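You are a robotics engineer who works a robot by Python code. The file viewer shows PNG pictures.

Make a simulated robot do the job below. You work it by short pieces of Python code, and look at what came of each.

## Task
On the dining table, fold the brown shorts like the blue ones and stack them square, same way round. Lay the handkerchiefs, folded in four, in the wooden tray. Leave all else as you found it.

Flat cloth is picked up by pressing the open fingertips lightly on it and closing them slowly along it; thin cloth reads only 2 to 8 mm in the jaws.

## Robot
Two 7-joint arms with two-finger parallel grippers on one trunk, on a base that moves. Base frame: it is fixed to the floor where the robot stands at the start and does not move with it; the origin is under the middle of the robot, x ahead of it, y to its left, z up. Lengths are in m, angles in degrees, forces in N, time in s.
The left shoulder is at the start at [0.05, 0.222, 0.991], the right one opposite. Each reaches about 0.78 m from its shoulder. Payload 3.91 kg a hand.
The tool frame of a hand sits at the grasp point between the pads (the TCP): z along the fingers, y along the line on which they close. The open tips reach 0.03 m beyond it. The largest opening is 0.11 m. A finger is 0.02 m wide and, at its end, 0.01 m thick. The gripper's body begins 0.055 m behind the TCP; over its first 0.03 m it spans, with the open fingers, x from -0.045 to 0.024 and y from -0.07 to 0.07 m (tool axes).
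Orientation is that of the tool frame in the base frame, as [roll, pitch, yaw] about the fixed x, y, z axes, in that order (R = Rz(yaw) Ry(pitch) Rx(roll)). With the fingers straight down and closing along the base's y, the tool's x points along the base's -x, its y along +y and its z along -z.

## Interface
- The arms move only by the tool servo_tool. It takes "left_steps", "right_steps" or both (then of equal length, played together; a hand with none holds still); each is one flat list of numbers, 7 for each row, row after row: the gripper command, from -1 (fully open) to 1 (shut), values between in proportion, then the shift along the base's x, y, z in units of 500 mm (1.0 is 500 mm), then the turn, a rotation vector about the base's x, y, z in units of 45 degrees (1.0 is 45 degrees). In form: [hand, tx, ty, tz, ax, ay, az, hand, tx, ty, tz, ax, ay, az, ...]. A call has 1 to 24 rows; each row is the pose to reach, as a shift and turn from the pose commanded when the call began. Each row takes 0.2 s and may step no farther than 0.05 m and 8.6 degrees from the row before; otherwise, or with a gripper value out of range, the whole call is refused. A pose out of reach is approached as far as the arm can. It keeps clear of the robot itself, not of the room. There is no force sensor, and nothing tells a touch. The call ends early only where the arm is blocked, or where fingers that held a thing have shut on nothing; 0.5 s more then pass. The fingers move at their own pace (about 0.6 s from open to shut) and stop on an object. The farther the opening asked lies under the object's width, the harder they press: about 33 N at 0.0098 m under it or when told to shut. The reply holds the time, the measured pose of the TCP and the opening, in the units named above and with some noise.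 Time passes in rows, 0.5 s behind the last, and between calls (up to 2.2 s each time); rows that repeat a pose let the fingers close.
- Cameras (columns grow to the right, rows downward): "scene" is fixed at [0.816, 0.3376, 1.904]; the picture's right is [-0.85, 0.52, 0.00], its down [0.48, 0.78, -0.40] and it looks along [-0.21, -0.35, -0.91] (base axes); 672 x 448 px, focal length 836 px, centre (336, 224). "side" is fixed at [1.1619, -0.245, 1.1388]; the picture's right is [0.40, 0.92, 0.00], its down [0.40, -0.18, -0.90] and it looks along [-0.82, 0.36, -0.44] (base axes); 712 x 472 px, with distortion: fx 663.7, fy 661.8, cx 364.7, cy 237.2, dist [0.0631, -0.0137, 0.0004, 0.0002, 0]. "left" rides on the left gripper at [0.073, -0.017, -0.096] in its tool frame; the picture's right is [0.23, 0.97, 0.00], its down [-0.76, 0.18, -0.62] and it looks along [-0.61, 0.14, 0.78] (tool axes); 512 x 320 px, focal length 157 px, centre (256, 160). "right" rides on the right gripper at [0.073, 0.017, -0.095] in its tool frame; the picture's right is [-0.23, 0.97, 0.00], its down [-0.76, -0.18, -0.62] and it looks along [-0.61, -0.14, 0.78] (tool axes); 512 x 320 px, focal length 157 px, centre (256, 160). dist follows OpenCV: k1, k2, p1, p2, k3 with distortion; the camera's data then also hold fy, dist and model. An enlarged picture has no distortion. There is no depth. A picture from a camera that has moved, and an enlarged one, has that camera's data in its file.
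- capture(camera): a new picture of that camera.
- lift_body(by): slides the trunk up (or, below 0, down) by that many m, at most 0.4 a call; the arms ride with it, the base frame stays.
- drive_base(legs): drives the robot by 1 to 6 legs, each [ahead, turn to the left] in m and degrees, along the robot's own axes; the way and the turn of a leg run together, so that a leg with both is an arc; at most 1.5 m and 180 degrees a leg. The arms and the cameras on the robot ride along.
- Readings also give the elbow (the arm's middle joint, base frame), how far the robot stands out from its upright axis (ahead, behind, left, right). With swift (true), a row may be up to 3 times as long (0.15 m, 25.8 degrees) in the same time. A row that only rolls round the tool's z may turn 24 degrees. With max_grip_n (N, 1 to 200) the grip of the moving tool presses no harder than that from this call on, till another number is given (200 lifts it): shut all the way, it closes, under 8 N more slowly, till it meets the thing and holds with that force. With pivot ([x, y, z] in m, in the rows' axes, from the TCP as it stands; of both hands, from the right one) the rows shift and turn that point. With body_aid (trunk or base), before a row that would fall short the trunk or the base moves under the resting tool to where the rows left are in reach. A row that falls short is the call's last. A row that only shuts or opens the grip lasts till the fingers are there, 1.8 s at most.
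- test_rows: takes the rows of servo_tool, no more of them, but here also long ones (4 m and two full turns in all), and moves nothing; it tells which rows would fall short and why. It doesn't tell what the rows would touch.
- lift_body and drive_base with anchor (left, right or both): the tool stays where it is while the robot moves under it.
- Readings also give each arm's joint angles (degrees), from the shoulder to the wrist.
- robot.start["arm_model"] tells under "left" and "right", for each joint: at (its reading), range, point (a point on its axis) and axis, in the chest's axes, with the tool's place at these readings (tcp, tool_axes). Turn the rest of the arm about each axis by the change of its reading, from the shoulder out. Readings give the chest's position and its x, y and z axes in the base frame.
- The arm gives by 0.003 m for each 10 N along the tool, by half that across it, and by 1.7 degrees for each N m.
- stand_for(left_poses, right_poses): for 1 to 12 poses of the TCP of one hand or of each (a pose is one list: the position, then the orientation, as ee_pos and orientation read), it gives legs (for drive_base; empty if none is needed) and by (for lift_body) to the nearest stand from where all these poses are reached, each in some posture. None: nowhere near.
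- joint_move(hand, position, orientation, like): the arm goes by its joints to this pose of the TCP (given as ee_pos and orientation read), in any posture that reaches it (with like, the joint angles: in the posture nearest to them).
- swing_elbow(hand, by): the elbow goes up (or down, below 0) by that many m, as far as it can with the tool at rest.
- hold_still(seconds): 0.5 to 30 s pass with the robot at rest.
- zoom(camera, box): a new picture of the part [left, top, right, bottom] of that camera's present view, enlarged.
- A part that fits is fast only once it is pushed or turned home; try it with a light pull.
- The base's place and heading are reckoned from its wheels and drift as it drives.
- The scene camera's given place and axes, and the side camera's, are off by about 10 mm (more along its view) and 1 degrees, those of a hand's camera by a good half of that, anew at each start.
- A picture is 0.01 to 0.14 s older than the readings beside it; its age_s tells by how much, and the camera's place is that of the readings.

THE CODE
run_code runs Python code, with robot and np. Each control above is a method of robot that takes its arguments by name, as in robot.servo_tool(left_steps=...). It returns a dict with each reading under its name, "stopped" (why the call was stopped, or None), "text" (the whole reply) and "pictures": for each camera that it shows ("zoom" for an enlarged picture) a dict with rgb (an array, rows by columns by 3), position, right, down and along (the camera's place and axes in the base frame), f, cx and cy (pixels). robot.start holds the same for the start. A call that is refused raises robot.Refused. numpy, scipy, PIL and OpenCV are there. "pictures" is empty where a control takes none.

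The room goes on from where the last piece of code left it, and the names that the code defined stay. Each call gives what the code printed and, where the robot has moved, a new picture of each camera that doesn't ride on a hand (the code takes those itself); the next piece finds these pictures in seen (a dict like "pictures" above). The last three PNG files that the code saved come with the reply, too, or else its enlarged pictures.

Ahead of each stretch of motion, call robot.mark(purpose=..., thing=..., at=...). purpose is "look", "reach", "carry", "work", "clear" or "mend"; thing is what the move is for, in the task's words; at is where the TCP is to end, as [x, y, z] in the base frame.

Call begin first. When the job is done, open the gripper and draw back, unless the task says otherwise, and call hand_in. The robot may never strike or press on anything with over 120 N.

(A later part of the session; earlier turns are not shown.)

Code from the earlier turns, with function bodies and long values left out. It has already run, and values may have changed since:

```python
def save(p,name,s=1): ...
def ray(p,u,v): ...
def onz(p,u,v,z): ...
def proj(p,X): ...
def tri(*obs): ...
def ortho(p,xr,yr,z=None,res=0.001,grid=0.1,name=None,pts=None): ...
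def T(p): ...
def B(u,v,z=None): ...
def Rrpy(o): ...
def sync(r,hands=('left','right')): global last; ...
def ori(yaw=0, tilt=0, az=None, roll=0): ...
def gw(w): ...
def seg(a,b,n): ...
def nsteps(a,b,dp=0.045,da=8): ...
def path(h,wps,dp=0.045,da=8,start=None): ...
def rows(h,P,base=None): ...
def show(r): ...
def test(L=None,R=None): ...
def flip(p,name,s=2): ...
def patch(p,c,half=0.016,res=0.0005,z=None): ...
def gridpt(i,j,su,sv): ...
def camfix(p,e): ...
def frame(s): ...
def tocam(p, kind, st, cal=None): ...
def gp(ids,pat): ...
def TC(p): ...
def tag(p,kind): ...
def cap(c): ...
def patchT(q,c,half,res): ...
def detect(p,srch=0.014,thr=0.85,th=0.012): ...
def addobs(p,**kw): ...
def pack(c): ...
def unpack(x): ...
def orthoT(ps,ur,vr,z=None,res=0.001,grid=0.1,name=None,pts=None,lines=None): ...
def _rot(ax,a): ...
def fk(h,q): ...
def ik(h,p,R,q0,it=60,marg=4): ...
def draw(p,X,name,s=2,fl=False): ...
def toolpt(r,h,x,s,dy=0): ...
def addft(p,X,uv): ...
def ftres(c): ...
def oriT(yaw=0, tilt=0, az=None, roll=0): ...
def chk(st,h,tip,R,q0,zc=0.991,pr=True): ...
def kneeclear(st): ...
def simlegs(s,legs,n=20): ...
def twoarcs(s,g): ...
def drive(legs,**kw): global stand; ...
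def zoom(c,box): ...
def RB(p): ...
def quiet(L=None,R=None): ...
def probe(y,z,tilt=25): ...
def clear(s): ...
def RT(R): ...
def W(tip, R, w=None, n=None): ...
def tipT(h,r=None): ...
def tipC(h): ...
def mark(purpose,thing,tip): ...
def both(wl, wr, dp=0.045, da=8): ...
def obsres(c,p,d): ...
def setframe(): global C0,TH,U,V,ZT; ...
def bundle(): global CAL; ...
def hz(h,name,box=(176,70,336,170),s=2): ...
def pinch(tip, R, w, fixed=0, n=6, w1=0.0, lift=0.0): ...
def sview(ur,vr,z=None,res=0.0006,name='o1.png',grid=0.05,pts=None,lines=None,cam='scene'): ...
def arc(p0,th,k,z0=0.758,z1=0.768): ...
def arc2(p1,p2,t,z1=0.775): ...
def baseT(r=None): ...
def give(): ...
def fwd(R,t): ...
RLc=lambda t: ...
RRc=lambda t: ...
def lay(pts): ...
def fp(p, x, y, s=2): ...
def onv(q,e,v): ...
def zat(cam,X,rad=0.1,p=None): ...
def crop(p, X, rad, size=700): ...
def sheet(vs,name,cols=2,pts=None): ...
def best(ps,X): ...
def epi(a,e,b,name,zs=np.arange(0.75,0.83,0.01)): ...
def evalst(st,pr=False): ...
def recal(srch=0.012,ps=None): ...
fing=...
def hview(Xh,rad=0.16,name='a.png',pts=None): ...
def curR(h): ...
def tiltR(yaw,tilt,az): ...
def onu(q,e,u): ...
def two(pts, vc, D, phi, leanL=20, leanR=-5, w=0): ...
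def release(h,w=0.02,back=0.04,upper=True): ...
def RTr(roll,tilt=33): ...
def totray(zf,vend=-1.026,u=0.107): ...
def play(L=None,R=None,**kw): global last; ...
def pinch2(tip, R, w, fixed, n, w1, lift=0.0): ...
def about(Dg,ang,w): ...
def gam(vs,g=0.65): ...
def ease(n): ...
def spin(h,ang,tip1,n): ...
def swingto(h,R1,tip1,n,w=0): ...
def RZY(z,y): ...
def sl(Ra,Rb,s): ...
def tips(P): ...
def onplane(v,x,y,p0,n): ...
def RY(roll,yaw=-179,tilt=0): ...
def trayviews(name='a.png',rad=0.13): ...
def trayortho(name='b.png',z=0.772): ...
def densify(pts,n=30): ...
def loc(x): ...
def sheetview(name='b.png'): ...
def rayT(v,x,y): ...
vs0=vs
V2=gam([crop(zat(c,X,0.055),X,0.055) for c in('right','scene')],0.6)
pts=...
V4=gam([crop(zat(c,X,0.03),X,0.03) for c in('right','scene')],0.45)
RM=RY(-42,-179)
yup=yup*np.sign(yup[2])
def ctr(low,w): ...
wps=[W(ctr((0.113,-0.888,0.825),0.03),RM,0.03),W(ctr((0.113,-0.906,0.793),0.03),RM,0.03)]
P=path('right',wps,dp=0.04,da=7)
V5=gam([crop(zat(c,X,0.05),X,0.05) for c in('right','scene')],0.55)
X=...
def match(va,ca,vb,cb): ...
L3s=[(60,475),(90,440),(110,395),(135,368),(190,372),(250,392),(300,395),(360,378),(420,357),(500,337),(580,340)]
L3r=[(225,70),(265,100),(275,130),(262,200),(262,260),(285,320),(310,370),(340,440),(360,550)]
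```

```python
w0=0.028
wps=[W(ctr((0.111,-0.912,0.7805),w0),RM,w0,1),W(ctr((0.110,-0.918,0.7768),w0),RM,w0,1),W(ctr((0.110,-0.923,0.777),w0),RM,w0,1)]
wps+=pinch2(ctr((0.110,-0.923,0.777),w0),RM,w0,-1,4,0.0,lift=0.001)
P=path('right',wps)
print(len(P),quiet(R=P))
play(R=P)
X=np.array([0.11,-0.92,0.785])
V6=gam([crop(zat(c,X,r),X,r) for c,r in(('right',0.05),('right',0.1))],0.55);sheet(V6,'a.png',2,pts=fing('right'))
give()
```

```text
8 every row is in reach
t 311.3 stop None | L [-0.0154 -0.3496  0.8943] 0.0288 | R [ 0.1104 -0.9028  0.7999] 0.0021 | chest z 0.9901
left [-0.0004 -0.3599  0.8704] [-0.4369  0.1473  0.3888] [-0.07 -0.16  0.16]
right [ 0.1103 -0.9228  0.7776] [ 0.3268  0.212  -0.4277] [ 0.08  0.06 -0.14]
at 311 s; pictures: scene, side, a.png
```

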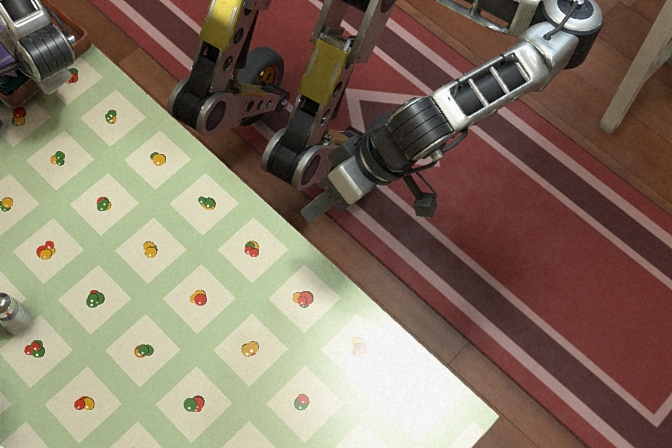

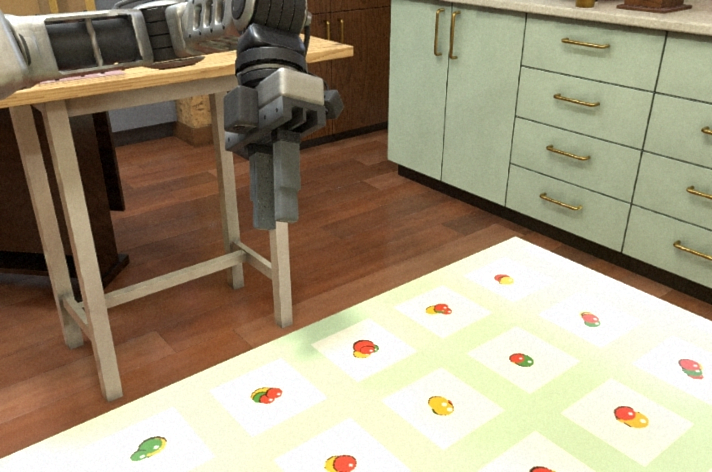

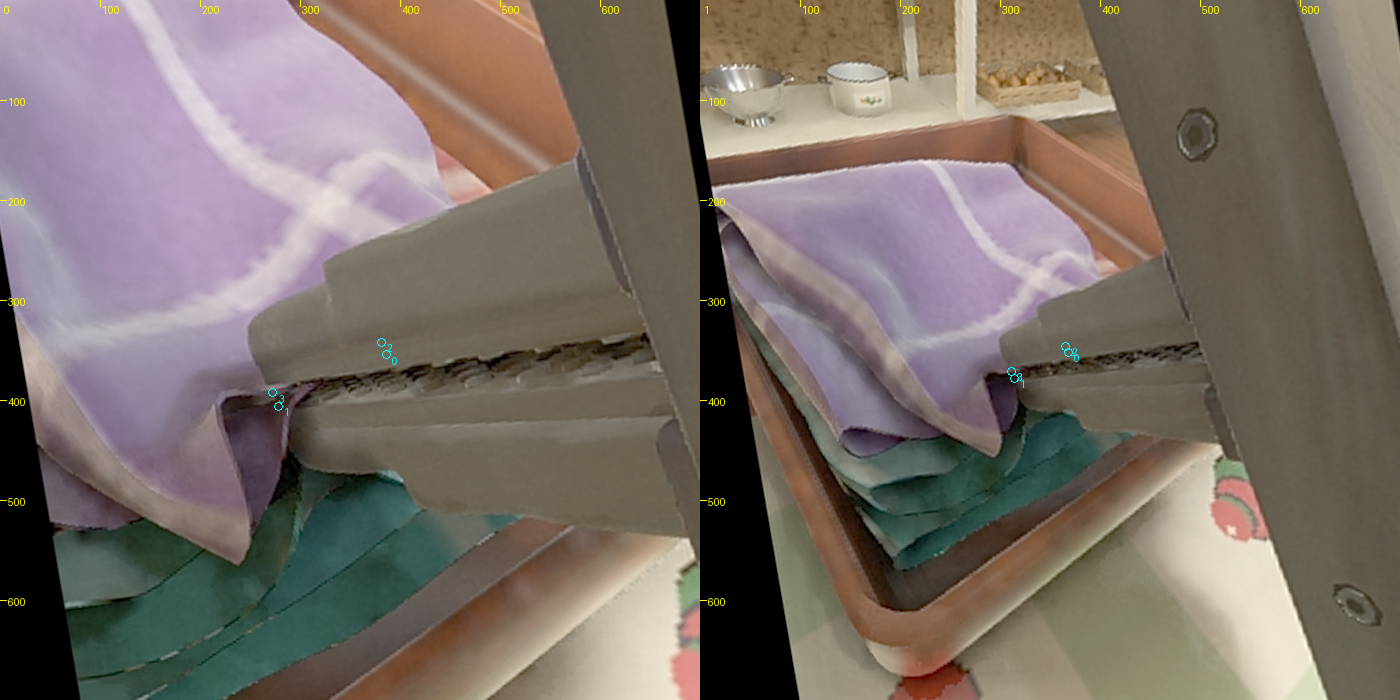

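```python
wps=[W((0.114,-0.927,0.805),RM,0),W((0.118,-0.943,0.838),RY(-45),0)]
P=path('right',wps,dp=0.02)
print(len(P),quiet(R=P))
play(R=P)
X=np.array([0.10,-0.95,0.81])
V7=gam([crop(zat(c,X,r),X,r) for c,r in(('right',0.1),('scene',0.1))],0.6);sheet(V7,'a.png',2)
V8=gam([crop(zat(c,X,r),X,r) for c,r in(('left',0.1),)],0.6);sheet(V8,'b.png',1)
```

```text
4 every row is in reach
t 312.6 stop None | L [-0.0154 -0.3495  0.8942] 0.0288 | R [ 0.1184 -0.9214  0.859 ] 0.0021 | chest z 0.9904
at 313 s; pictures: scene, side, a.png, b.png
```

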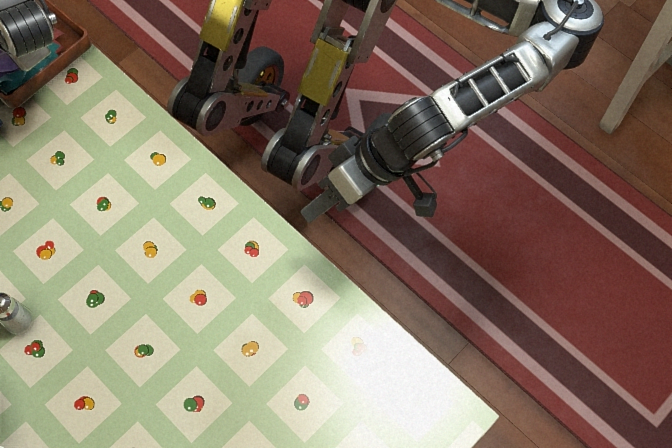

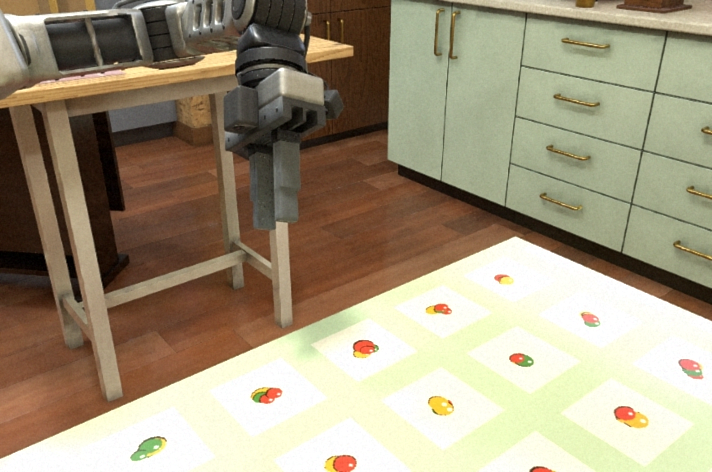

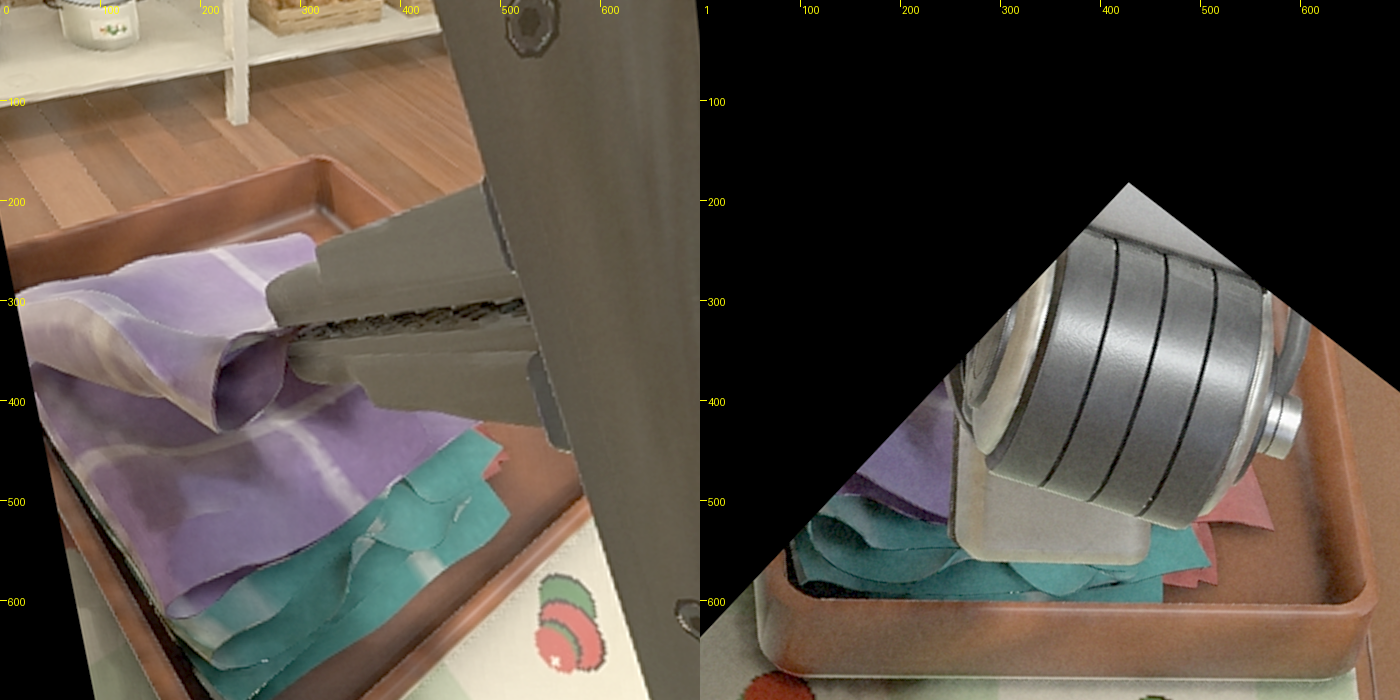

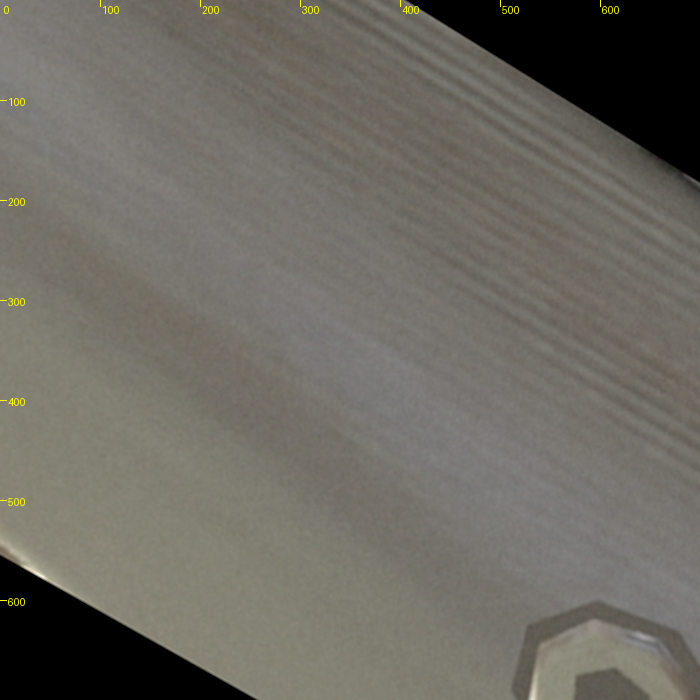

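```python
mark('mend','purple handkerchief',(0.131,-0.926,0.787))
wps=[W((0.114,-0.937,0.822),RY(-45),0),W((0.123,-0.930,0.802),RY(-44),0),W((0.131,-0.926,0.787),RY(-43),0)]
P=path('right',wps,dp=0.016)
print(len(P),quiet(R=P))
play(R=P)
X=np.array([0.11,-0.96,0.785])
V7=gam([crop(zat(c,X,r),X,r) for c,r in(('right',0.1),('scene',0.1))],0.6);sheet(V7,'a.png',2);trayortho('b.png',0.782)
```

```text
6 every row is in reach
t 314.1 stop None | L [-0.0154 -0.3496  0.8944] 0.0288 | R [ 0.1315 -0.9051  0.8082] 0.0021 | chest z 0.9905
at 314 s; pictures: scene, side, a.png, b.png
```

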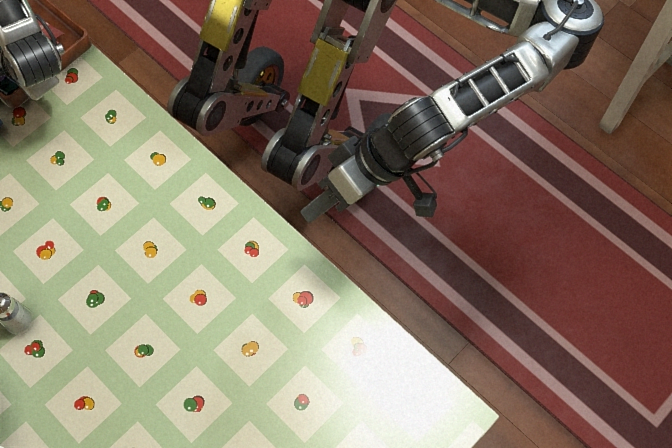

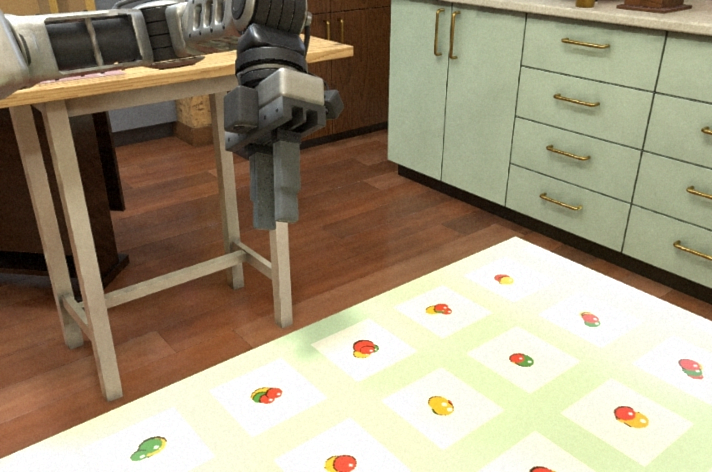

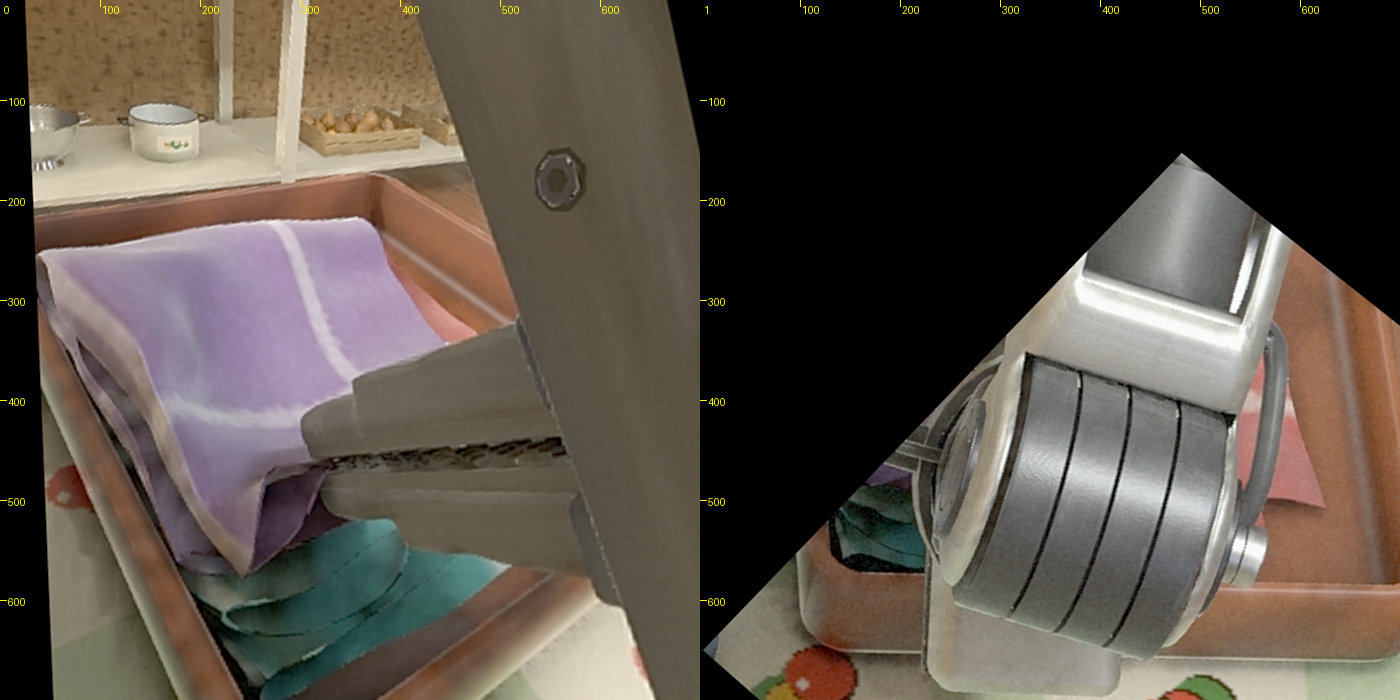

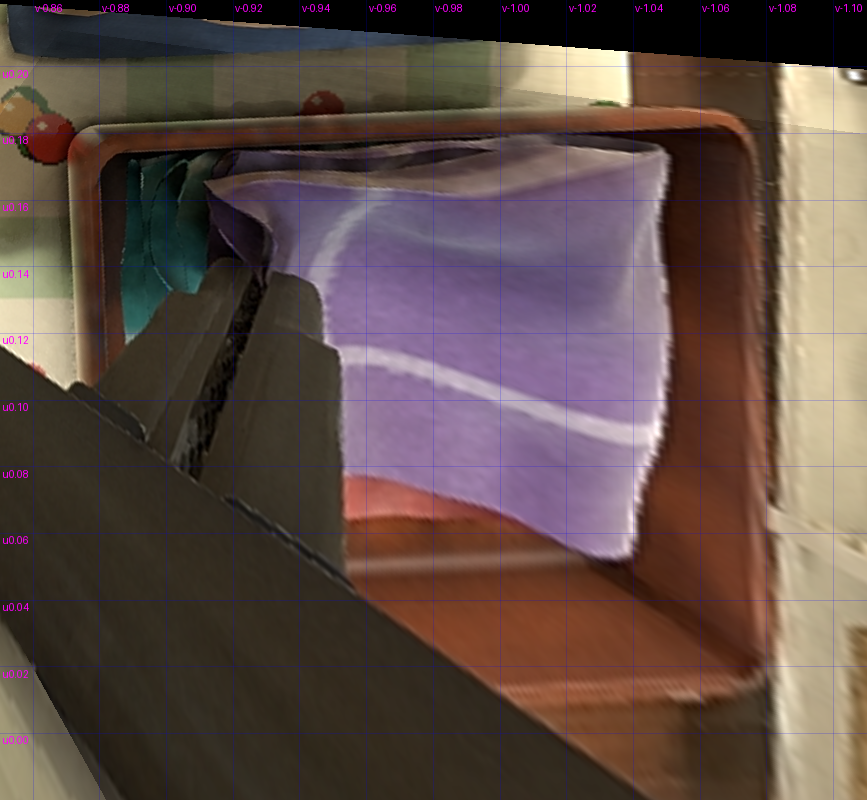

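```python
mark('clear','purple handkerchief',(0.075,-0.84,0.93))
wps=release('right',w=0.016,back=0.035)+[W((0.075,-0.84,0.93),RY(-20,-179,12),0.09)]
P=path('right',wps,dp=0.035,da=7)
print(len(P),quiet(R=P))
play(R=P)
vs=trayviews('a.png',0.11);trayortho('b.png',0.778)
X=np.array([0.105,-0.925,0.778])
V2=gam([crop(zat(c,X,0.07),X,0.07) for c in('right','scene')],0.6);sheet(V2,'c.png',2)
```

```text
11 every row is in reach
t 316.8 stop None | L [-0.0152 -0.3496  0.8944] 0.0288 | R [ 0.0696 -0.8299  0.9578] 0.0899 | chest z 0.9902
at 317 s; pictures: scene, side, a.png, b.png, c.png
```

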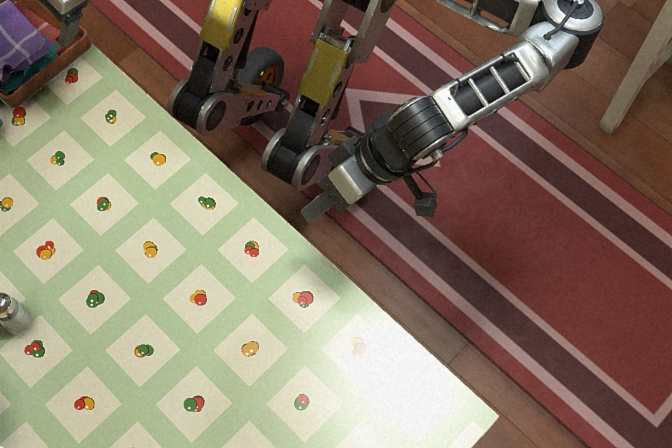

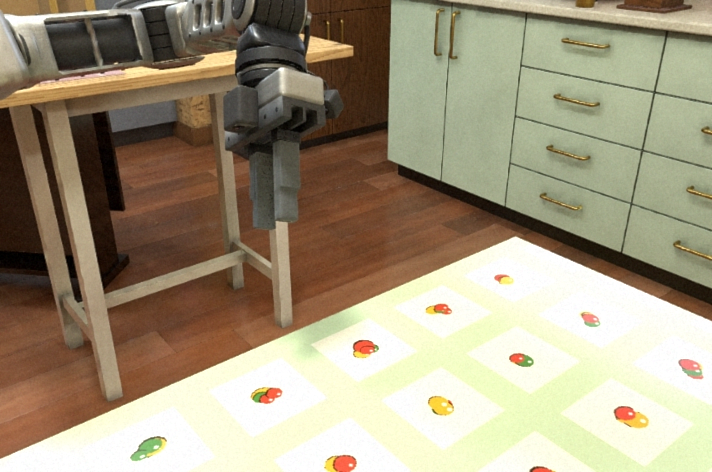

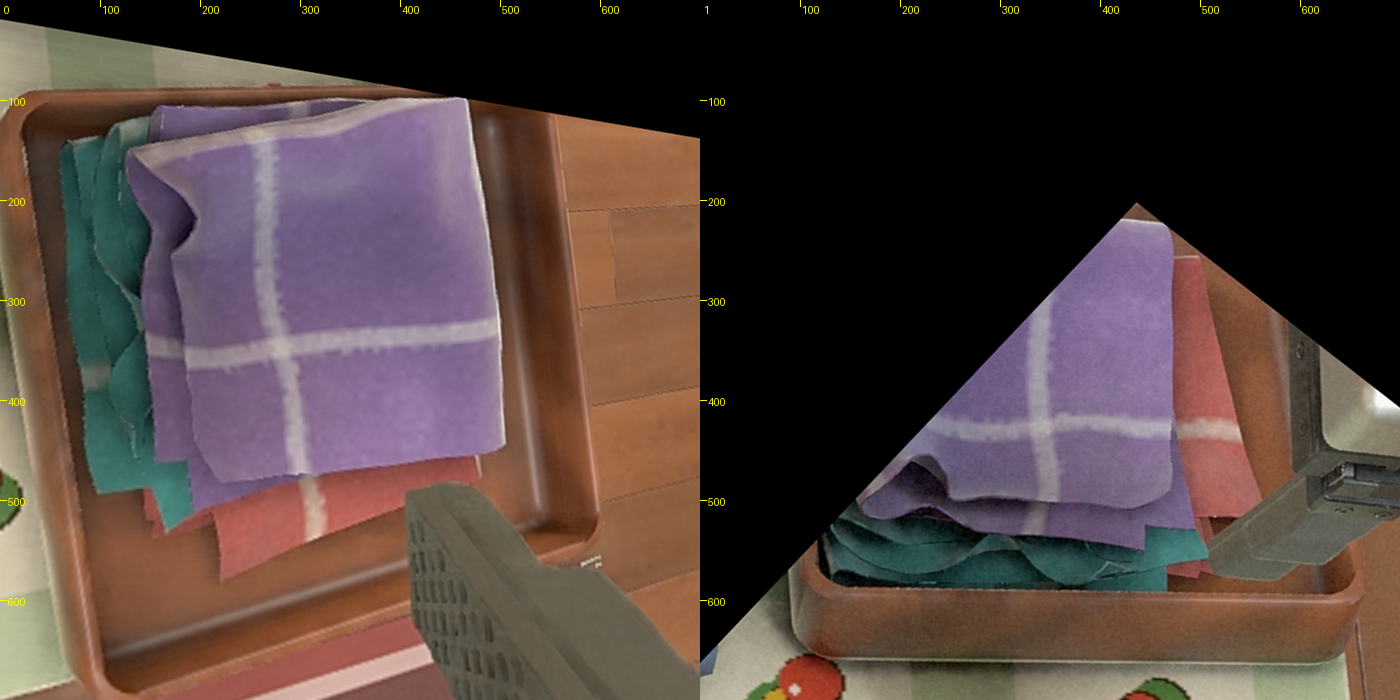

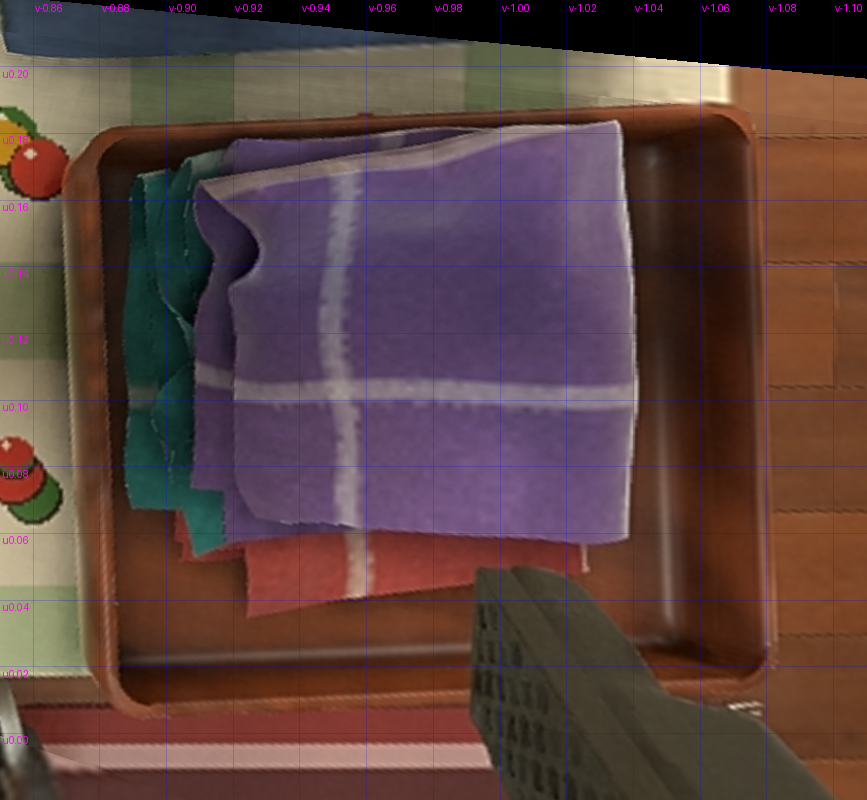

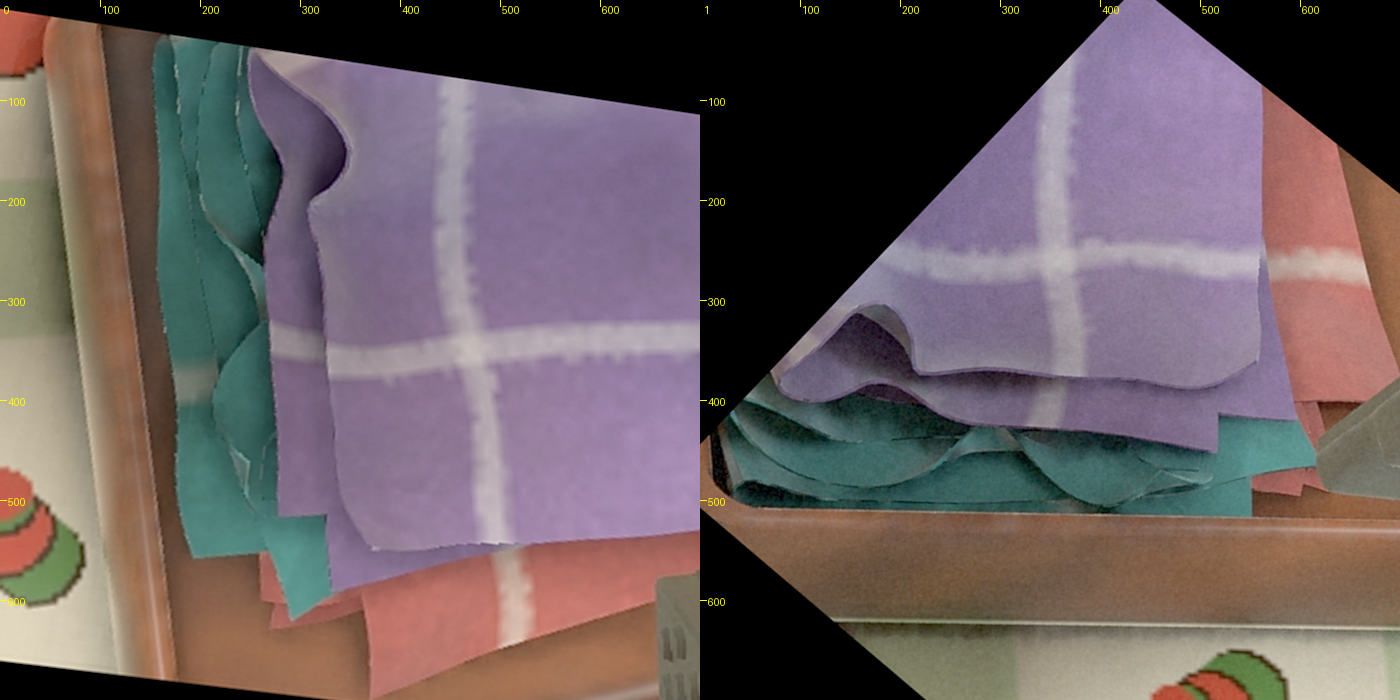

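```python
print('purple far right',tri((V7[0],42,252),(vs[0],465,98)))
print('purple near right',tri((vs[0],505,445),(vs[1],468,228)))
print('L4 corner',tri((V2[0],373,549),(V2[1],558,361)),'L3',tri((V2[0],278,515),(V2[1],517,452)),'L1',tri((V2[0],331,592),(V2[1],593,420)))
save(cap('right'),'a.png',2);save(cap('left'),'b.png',2)
X=np.array([0.32,-0.95,0.79])
V9=gam([crop(zat(c,X,0.2),X,0.2) for c in('left','right')],0.8);sheet(V9,'c.png',2)
```

```text
purple far right (array([ 0.1774, -1.0178,  0.7992]), [0.00042080736068131846, 0.00042080736068120933])
purple near right (array([ 0.0569, -1.0374,  0.7773]), [0.0017391403358976549, 0.0017391403358976156])
L4 corner (array([ 0.0631, -0.9279,  0.7747]), [0.001130211907528463, 0.0011302119075284284]) L3 (array([ 0.0711, -0.9112,  0.7658]), [0.0012318089591007385, 0.0012318089591008719]) L1 (array([ 0.0537, -0.9229,  0.7625]), [0.0007309239495101973, 0.0007309239495101034])
at 317 s; pictures: a.png, b.png, c.png
```

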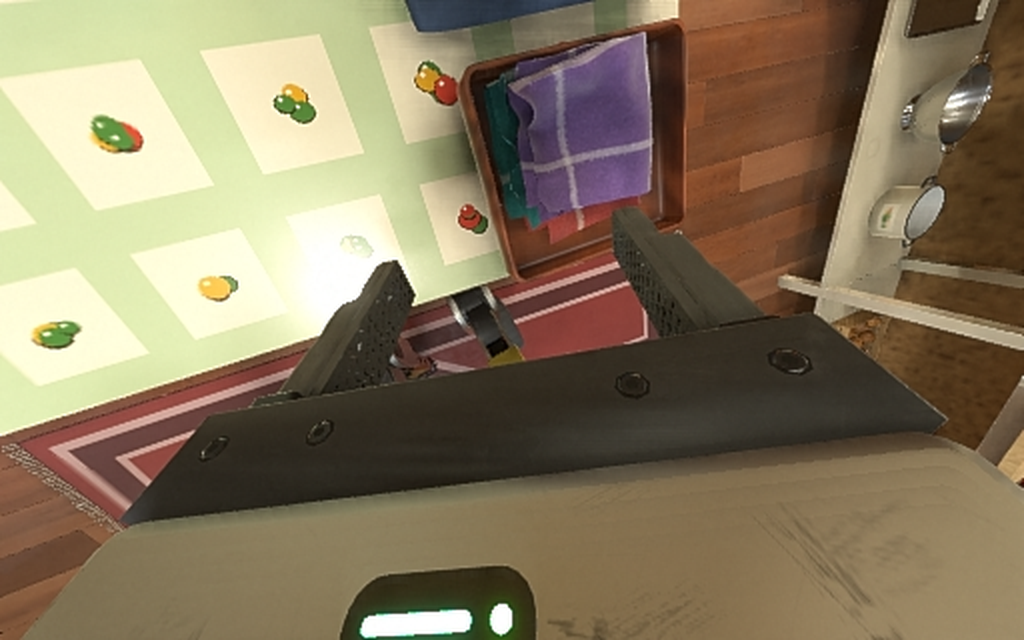

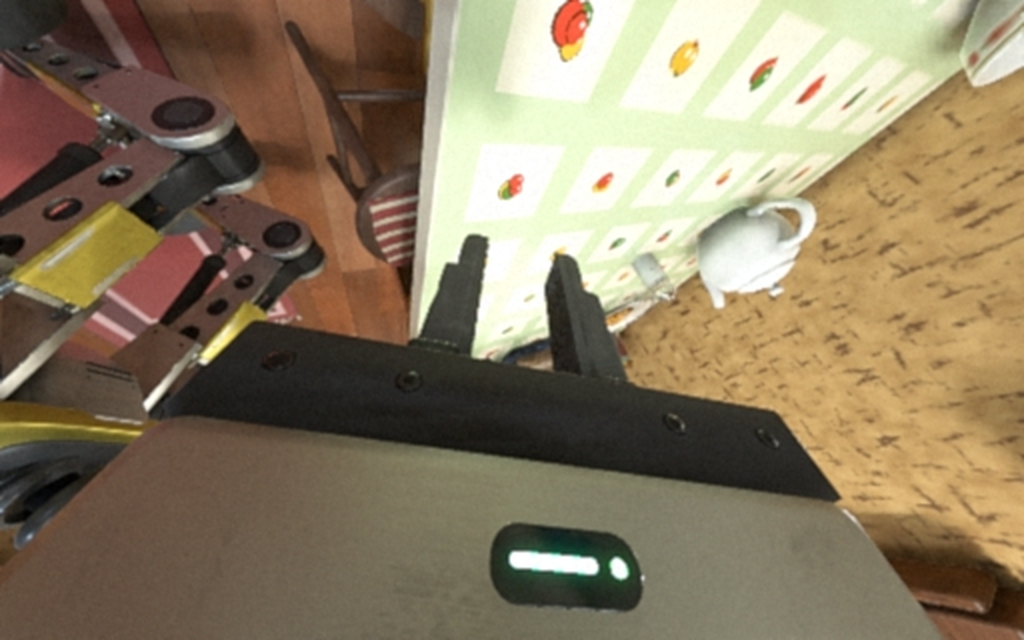

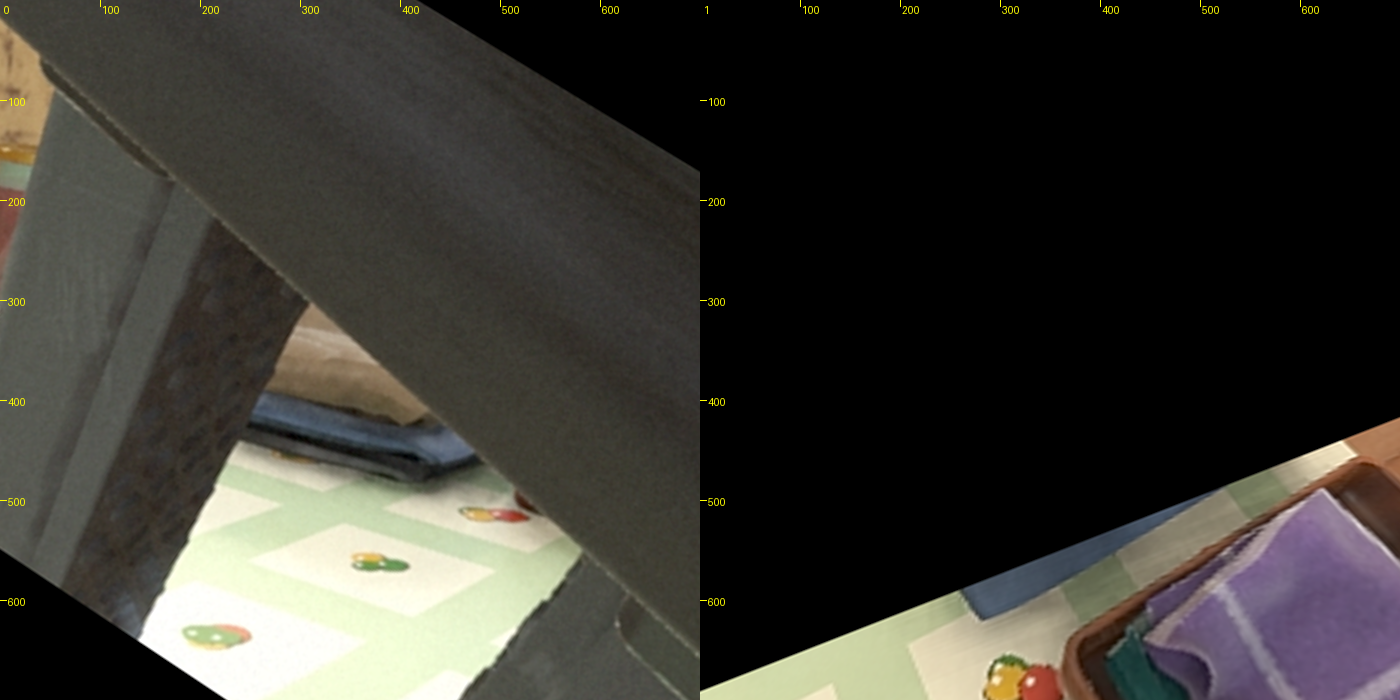

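```python
mark('clear','handkerchiefs',tipC('left'))
P=path('left',[(None,None,gw(0.09),1)])
play(L=P)
X=np.array([0.32,-0.95,0.79])
V9=gam([crop(zat('left',X,0.25),X,0.25),crop(zat('right',[0.1,-0.97,0.78],0.13),np.array([0.1,-0.97,0.78]),0.13)],0.8);sheet(V9,'c.png',2)
```

```text
t 317.5 stop None | L [-0.0153 -0.3496  0.8944] 0.0902 | R [ 0.069  -0.8293  0.9574] 0.0899 | chest z 0.9902
at 318 s; pictures: scene, side, c.png
```

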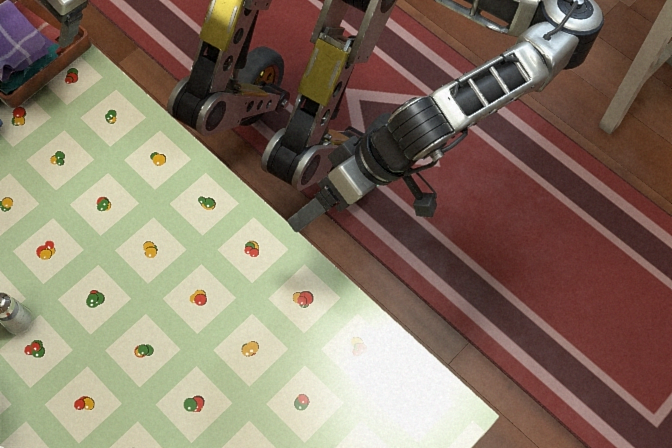

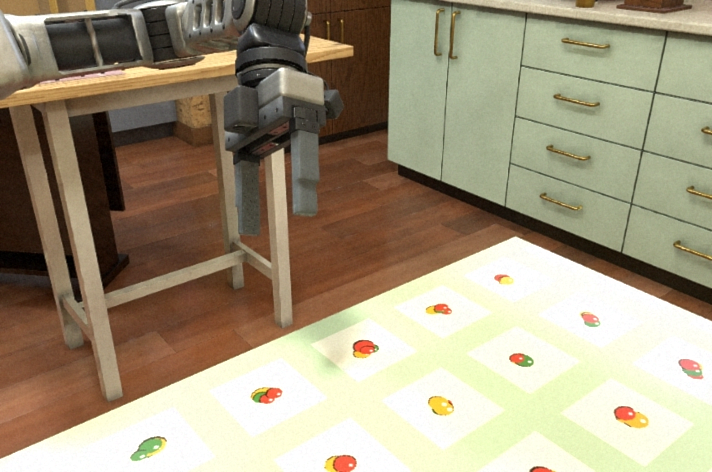

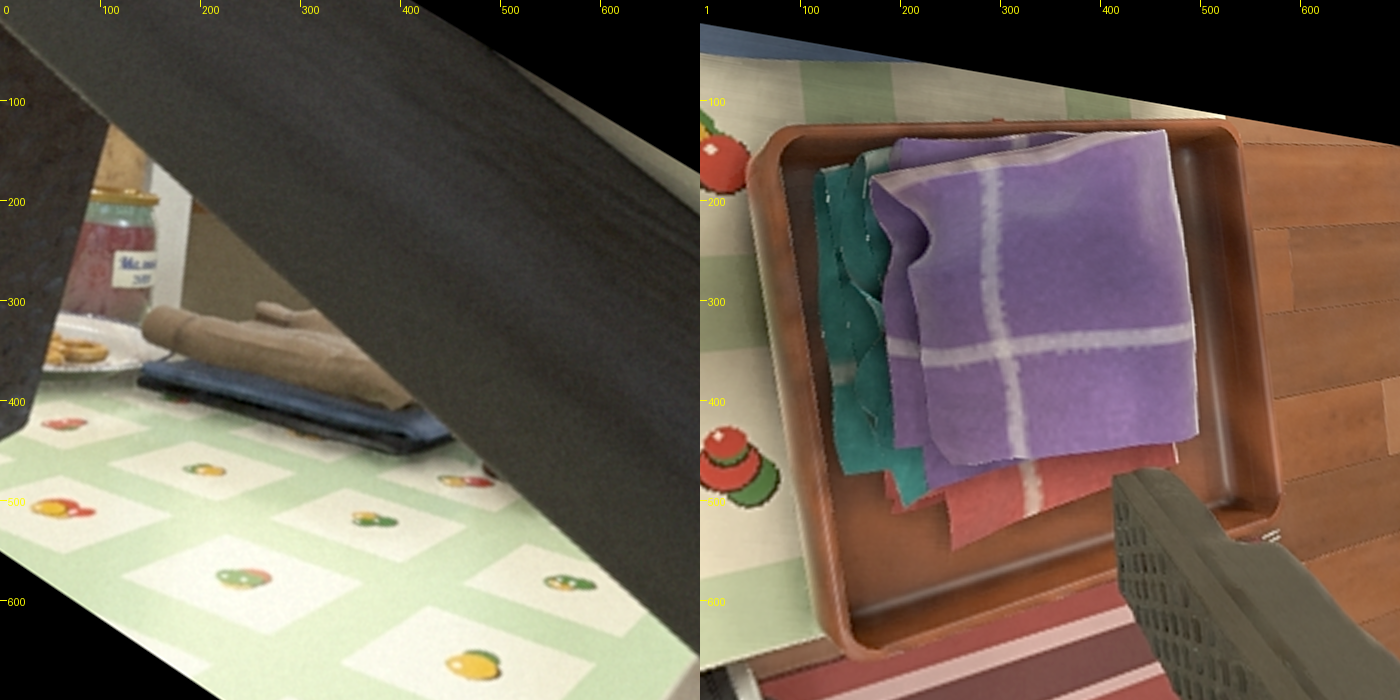

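Request:
hand_in()

```text
Handed in.
```

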